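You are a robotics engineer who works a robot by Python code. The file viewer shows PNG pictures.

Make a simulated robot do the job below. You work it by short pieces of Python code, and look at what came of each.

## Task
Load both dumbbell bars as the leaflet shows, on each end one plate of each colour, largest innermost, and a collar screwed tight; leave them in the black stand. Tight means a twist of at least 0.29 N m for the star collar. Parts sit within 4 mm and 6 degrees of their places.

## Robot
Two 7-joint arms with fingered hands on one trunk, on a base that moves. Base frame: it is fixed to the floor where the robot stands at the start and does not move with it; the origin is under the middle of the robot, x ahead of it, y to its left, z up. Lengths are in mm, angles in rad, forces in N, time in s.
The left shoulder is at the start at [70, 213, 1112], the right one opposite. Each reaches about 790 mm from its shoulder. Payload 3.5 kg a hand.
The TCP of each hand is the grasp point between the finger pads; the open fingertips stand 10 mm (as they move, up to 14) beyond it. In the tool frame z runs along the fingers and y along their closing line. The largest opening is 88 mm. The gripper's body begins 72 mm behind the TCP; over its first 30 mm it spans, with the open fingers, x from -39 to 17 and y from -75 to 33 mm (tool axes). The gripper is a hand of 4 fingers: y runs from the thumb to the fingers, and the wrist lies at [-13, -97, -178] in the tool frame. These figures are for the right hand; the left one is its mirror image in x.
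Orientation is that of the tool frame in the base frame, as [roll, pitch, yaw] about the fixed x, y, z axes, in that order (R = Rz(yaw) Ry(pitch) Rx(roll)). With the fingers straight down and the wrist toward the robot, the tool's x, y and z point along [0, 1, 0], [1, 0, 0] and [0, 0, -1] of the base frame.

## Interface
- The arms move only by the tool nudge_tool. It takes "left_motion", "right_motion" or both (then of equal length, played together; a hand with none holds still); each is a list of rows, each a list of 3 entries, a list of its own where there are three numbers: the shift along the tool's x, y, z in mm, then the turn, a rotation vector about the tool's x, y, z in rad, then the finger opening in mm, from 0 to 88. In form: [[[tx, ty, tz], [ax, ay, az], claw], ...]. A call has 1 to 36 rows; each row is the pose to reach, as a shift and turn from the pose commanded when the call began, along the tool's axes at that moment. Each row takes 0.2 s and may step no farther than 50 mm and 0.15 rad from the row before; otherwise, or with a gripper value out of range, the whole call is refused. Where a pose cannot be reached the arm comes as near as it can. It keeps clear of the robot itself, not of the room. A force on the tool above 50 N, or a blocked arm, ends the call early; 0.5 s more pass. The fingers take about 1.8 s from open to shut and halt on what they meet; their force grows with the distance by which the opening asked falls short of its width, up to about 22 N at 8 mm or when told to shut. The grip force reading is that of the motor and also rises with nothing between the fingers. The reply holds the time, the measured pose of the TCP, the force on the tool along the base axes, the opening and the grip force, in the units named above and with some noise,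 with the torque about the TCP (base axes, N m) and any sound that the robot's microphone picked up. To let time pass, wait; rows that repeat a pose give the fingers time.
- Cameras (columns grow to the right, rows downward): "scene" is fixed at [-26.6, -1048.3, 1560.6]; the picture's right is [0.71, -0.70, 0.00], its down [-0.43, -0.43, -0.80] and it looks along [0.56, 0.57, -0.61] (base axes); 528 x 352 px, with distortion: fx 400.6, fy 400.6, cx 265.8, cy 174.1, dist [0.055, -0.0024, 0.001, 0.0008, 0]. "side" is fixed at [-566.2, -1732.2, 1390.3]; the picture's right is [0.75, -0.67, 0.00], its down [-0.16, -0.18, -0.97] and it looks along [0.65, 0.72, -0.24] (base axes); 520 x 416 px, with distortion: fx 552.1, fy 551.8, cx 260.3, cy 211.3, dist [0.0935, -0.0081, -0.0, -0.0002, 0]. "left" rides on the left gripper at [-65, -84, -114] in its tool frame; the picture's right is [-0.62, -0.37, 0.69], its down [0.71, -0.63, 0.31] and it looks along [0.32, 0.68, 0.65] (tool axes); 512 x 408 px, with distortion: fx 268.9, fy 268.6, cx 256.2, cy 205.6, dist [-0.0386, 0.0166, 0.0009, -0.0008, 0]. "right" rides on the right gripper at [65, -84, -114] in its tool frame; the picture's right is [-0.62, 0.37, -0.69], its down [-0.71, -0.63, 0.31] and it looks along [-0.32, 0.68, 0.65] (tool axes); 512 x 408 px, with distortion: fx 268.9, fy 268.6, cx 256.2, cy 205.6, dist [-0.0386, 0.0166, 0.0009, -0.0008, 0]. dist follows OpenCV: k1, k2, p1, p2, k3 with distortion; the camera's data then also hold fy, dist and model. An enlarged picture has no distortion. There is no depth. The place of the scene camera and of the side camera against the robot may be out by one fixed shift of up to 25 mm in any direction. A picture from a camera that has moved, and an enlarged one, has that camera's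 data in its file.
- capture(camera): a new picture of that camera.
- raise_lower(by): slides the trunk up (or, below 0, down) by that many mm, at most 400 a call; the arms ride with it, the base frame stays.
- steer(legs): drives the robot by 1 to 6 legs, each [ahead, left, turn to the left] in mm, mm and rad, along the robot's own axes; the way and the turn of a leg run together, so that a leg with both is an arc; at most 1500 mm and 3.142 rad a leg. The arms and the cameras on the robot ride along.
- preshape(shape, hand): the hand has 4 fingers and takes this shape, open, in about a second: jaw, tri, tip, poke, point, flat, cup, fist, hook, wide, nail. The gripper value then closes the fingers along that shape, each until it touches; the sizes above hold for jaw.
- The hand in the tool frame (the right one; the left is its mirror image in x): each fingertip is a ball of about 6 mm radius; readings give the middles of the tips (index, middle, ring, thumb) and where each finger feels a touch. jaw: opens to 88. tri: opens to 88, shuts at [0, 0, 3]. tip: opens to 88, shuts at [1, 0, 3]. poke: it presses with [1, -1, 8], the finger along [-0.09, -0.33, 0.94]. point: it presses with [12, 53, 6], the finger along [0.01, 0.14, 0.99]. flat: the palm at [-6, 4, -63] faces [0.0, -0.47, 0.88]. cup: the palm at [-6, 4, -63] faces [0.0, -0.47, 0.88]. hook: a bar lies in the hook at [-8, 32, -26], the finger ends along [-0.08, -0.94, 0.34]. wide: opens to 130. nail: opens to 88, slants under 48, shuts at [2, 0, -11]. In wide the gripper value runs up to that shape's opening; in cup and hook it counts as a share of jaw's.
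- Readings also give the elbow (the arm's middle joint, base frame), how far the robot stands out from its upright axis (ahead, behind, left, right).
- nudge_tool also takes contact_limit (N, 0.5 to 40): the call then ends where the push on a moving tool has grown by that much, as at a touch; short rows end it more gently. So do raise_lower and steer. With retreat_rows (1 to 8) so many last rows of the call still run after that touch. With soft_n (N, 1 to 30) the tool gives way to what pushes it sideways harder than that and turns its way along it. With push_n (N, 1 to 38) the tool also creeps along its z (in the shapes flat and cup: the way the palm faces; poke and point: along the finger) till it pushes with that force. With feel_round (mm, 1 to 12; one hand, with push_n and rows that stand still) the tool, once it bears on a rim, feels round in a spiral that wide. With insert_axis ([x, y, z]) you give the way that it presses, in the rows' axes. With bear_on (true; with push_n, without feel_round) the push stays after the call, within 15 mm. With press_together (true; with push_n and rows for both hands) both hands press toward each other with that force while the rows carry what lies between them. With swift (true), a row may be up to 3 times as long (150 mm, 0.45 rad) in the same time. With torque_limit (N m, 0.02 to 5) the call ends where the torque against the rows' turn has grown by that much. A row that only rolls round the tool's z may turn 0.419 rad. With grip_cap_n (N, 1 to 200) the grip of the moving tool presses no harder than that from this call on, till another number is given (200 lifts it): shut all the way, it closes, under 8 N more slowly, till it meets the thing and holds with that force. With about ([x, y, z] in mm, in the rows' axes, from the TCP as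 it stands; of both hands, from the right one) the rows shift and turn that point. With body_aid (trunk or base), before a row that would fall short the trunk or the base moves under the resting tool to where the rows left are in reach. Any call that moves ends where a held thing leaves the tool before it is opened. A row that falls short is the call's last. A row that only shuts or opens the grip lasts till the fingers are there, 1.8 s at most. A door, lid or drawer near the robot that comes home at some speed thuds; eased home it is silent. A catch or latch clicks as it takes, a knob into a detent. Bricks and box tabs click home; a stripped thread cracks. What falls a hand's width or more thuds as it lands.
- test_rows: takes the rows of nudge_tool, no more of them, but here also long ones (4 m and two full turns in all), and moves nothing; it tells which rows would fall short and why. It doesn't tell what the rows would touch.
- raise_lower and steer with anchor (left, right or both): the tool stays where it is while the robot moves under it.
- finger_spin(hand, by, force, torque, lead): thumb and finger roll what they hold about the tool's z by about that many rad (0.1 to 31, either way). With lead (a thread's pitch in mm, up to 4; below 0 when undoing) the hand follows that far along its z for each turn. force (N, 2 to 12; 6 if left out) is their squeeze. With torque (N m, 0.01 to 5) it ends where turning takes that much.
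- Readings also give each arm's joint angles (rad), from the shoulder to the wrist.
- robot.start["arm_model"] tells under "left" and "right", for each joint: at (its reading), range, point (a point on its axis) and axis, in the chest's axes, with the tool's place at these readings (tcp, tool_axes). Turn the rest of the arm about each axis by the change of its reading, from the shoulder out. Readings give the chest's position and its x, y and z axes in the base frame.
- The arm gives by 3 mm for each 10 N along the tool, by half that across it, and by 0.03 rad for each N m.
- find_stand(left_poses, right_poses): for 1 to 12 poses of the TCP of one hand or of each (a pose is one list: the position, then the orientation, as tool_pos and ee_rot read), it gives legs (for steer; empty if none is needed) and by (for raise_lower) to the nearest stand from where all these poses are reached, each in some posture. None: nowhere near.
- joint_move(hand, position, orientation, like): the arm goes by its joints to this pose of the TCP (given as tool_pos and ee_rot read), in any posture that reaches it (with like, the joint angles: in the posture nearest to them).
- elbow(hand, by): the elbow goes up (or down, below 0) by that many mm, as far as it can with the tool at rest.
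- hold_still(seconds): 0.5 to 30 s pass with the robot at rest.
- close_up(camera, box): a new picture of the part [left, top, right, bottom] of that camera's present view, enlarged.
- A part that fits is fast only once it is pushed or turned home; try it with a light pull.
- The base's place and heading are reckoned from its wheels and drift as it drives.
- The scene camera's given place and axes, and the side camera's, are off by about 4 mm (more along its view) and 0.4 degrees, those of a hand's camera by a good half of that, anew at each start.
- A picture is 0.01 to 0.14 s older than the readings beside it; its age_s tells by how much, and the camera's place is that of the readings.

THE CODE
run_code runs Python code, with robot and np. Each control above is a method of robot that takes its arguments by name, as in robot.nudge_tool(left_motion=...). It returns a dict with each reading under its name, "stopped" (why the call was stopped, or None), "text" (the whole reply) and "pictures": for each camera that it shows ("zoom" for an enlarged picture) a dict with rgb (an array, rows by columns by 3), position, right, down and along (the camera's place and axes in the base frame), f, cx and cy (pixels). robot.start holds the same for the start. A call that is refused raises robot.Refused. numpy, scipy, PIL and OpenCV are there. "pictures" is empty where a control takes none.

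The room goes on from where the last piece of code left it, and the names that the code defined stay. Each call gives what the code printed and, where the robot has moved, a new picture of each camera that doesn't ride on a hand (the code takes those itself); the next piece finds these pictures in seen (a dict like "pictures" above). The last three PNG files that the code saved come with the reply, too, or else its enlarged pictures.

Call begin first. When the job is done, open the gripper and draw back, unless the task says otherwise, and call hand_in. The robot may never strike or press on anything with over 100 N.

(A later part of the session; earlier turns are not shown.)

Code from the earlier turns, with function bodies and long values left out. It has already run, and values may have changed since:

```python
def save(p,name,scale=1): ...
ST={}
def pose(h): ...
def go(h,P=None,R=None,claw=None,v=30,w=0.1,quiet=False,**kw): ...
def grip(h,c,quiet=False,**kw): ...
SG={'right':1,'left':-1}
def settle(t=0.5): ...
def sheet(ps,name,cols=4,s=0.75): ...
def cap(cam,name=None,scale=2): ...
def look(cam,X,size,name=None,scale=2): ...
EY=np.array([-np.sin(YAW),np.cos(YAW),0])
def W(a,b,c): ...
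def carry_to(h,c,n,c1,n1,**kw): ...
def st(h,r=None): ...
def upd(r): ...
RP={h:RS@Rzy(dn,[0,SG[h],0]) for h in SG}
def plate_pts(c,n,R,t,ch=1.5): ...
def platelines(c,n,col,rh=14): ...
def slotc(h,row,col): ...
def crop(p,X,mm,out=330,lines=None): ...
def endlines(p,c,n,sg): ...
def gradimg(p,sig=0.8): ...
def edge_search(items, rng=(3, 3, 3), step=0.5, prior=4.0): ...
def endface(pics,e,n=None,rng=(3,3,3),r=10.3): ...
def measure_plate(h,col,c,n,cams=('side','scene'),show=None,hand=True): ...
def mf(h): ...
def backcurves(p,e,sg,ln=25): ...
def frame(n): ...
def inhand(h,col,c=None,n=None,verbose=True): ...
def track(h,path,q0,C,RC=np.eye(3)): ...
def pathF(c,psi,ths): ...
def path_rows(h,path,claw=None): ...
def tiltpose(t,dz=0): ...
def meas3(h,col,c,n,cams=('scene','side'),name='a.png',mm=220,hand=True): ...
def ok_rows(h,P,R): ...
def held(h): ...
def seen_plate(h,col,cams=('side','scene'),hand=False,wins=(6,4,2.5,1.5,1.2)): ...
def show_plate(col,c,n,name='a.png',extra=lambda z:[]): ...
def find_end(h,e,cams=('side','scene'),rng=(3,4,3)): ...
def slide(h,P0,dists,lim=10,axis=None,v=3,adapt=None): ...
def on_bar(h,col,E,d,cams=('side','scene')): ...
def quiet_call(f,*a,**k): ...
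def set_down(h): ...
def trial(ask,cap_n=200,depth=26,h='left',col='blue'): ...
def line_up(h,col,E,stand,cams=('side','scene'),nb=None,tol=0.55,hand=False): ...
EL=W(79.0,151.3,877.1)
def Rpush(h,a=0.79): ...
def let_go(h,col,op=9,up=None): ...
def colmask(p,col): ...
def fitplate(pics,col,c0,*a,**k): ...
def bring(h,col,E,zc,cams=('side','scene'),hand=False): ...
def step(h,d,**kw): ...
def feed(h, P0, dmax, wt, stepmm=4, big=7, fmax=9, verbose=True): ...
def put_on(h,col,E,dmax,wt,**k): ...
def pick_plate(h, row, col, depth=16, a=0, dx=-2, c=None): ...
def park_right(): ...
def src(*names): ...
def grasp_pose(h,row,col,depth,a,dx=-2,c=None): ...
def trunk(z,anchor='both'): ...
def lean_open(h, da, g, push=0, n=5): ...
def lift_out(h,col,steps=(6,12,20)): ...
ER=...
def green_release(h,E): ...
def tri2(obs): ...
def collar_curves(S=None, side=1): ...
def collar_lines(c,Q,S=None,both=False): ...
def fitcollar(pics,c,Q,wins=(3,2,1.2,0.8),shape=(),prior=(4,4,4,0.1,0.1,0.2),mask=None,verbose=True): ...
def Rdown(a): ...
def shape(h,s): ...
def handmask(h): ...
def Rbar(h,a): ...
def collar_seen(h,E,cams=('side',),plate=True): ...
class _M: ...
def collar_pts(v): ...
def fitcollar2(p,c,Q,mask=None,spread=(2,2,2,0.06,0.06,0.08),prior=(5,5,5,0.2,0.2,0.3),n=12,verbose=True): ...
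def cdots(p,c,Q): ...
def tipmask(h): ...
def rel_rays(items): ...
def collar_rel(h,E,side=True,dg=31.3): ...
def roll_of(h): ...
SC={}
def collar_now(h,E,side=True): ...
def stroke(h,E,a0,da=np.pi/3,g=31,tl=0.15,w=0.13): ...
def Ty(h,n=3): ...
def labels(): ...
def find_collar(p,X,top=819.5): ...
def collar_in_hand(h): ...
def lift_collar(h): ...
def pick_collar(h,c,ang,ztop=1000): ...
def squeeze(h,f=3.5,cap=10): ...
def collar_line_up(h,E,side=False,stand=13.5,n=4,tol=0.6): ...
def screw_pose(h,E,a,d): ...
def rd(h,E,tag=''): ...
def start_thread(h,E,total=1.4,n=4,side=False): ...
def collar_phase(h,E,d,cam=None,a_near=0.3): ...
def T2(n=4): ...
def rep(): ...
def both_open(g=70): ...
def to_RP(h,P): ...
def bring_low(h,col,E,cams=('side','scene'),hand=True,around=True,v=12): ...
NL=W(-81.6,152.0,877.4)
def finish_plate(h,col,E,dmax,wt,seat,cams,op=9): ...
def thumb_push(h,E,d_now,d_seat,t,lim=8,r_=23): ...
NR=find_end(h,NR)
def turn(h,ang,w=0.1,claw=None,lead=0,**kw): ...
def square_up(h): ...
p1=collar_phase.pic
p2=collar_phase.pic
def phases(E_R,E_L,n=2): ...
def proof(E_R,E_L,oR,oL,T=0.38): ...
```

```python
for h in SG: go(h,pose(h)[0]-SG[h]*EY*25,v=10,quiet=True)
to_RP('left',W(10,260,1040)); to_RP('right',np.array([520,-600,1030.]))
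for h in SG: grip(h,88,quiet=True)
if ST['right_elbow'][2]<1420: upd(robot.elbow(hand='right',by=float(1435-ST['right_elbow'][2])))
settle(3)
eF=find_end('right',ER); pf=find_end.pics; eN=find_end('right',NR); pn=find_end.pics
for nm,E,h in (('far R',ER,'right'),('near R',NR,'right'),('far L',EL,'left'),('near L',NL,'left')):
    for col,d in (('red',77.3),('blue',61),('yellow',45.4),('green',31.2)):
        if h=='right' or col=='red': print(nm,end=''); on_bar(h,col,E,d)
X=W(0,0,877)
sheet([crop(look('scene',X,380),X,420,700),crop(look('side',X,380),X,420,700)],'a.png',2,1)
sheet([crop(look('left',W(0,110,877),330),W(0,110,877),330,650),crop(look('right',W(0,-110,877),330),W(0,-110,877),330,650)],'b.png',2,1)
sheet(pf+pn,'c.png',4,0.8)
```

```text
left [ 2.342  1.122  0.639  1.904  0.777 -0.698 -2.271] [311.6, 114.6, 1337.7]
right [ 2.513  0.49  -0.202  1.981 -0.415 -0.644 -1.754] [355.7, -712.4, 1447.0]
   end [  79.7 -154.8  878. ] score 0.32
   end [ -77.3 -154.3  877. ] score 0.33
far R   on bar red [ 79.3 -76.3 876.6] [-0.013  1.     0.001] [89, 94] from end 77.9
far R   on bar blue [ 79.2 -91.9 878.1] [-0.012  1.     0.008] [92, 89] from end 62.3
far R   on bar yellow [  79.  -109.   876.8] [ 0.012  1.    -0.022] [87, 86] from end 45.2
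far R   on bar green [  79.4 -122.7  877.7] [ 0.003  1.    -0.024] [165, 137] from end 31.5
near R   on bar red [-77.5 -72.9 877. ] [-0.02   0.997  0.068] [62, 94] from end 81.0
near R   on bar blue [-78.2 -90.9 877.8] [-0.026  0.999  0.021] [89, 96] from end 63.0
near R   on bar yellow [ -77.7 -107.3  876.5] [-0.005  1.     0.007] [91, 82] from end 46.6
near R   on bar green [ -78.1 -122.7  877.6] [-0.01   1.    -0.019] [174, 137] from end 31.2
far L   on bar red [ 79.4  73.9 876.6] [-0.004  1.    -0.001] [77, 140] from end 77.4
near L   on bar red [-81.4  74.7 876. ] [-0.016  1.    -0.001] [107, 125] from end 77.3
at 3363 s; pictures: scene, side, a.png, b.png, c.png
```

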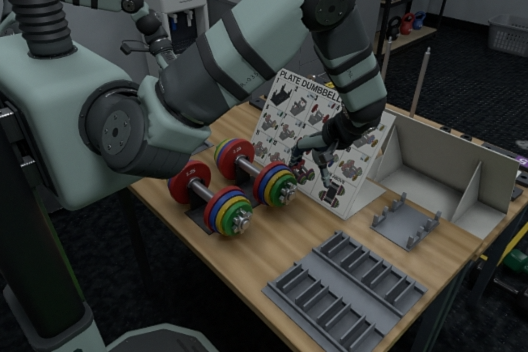

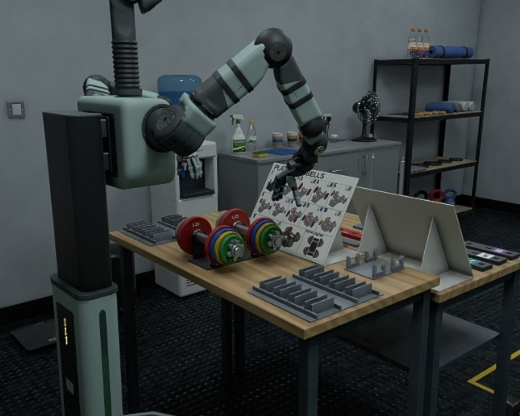

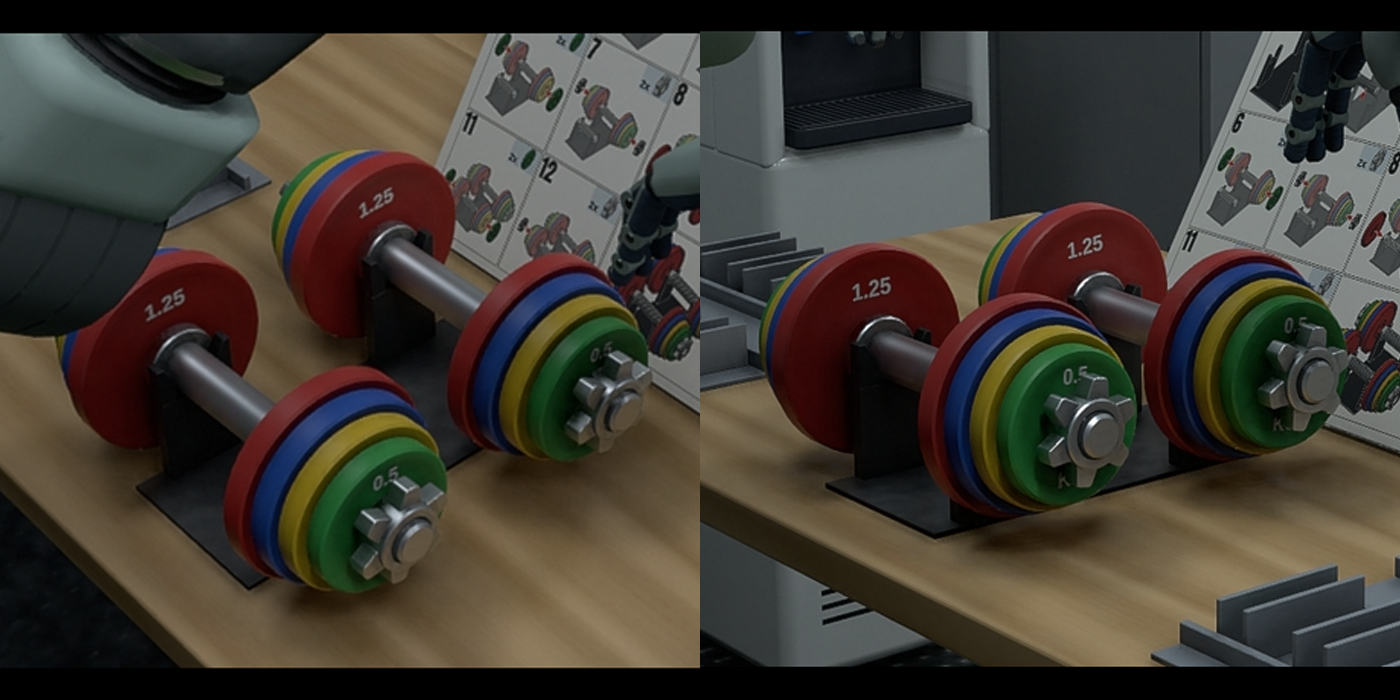

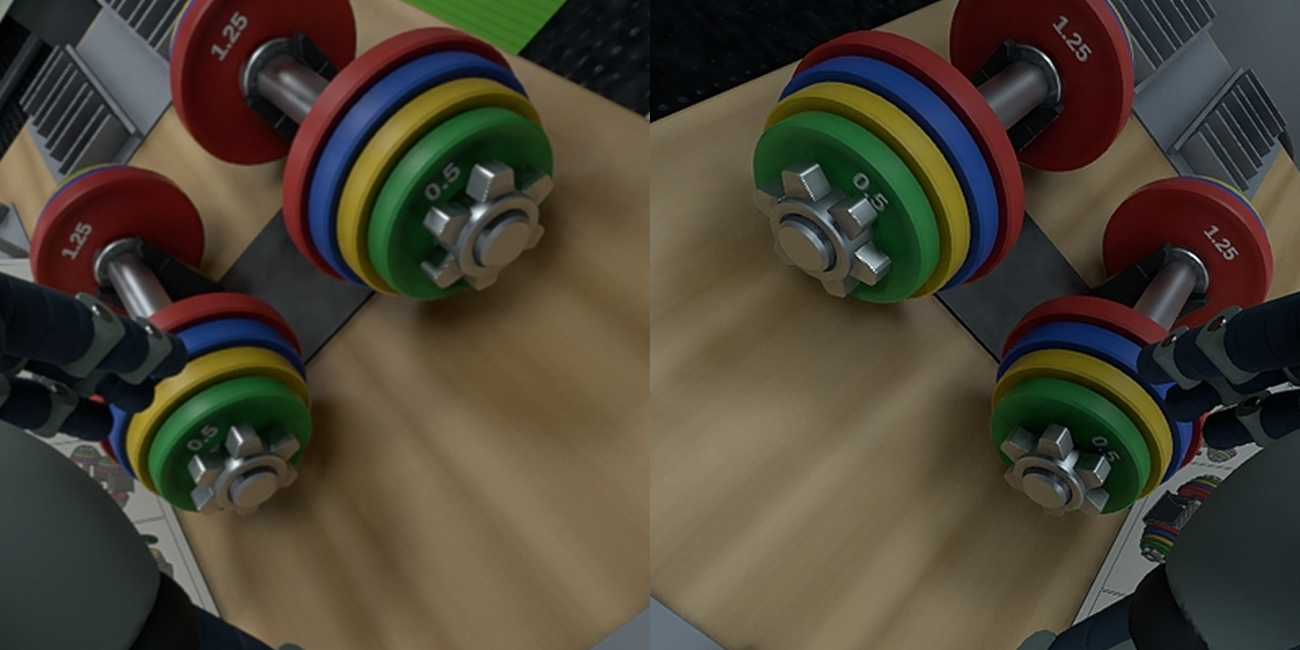

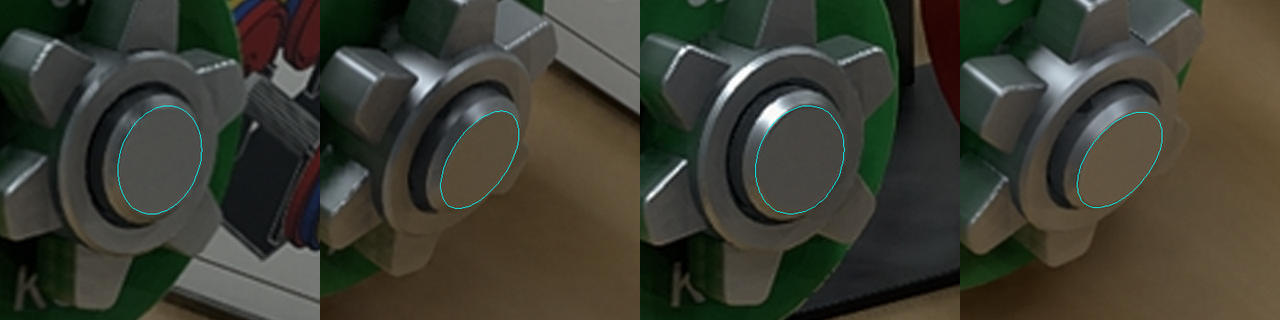

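```python
for h in SG:
    P=W(0,-SG[h]*340,1080)
    if ok_rows(h,P,RP[h]): go(h,P,RP[h],claw=88,v=20,quiet=True)
r=settle(5); st('left'); st('right')
X=W(0,0,877); sheet([crop(look('side',X,380),X,420,600),cap('left'),cap('right')],'a.png',3,0.9)
```

```text
l P [ 521.8  -11.5 1080.1] loc [   1.8  339.7 1080.1] z [ 0.001  0.001 -1.   ] y [ 0.    -1.    -0.001] F [ 0.   0.1 -0.6] T [ 0.02  0.02 -0.02] gap 82.3 g 0.1 
r P [ 489.1 -688.2 1081.1] loc [   0.2 -337.7 1081.1] z [-0.001 -0.004 -1.   ] y [ 0.003  1.    -0.004] F [ 0.6  0.5 -0.5] T [0.01 0.01 0.01] gap 82.9 g 0.0
at 3371 s; pictures: scene, side, a.png
```

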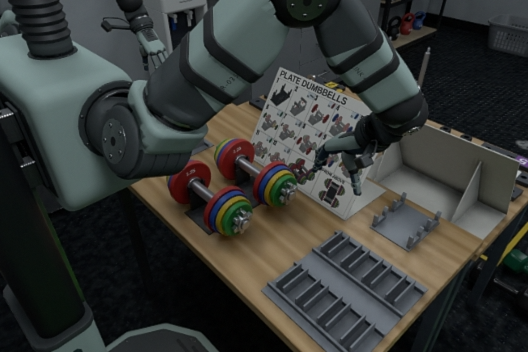

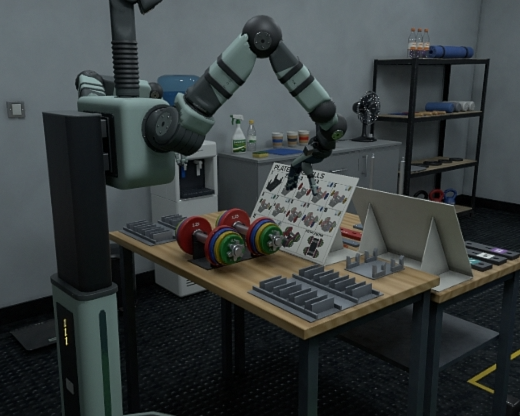

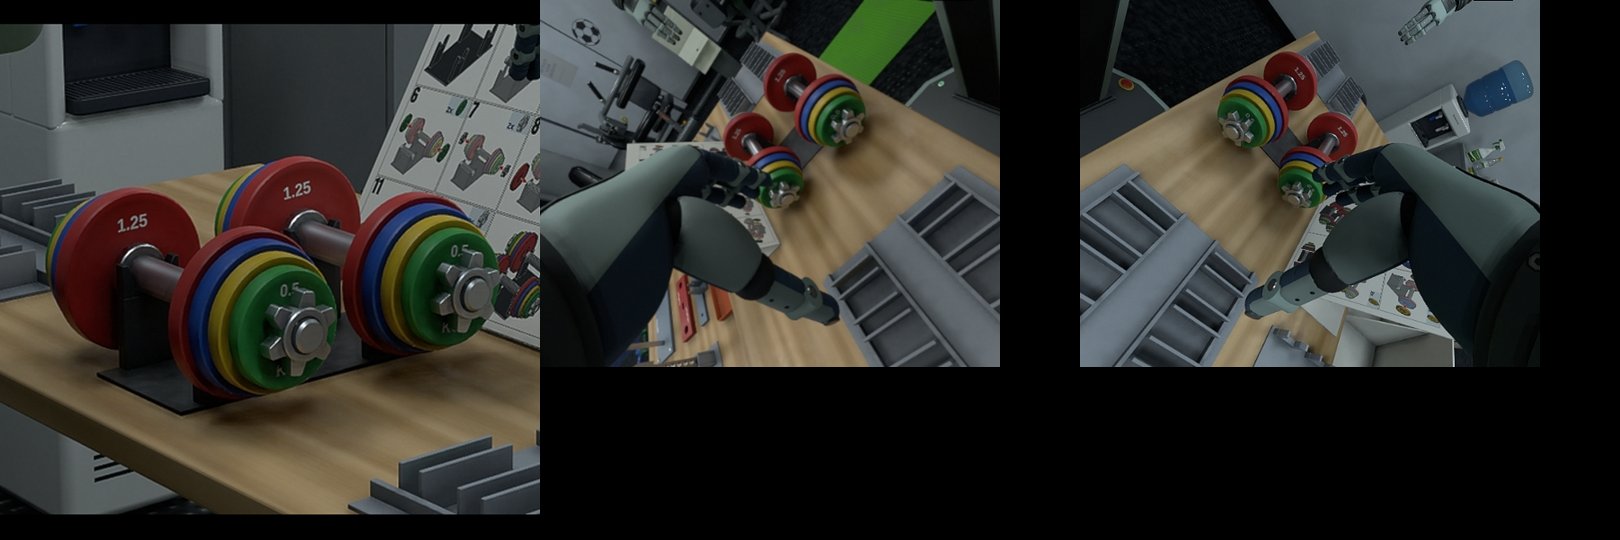

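Request:
hand_in()

```text
Handed in.
```

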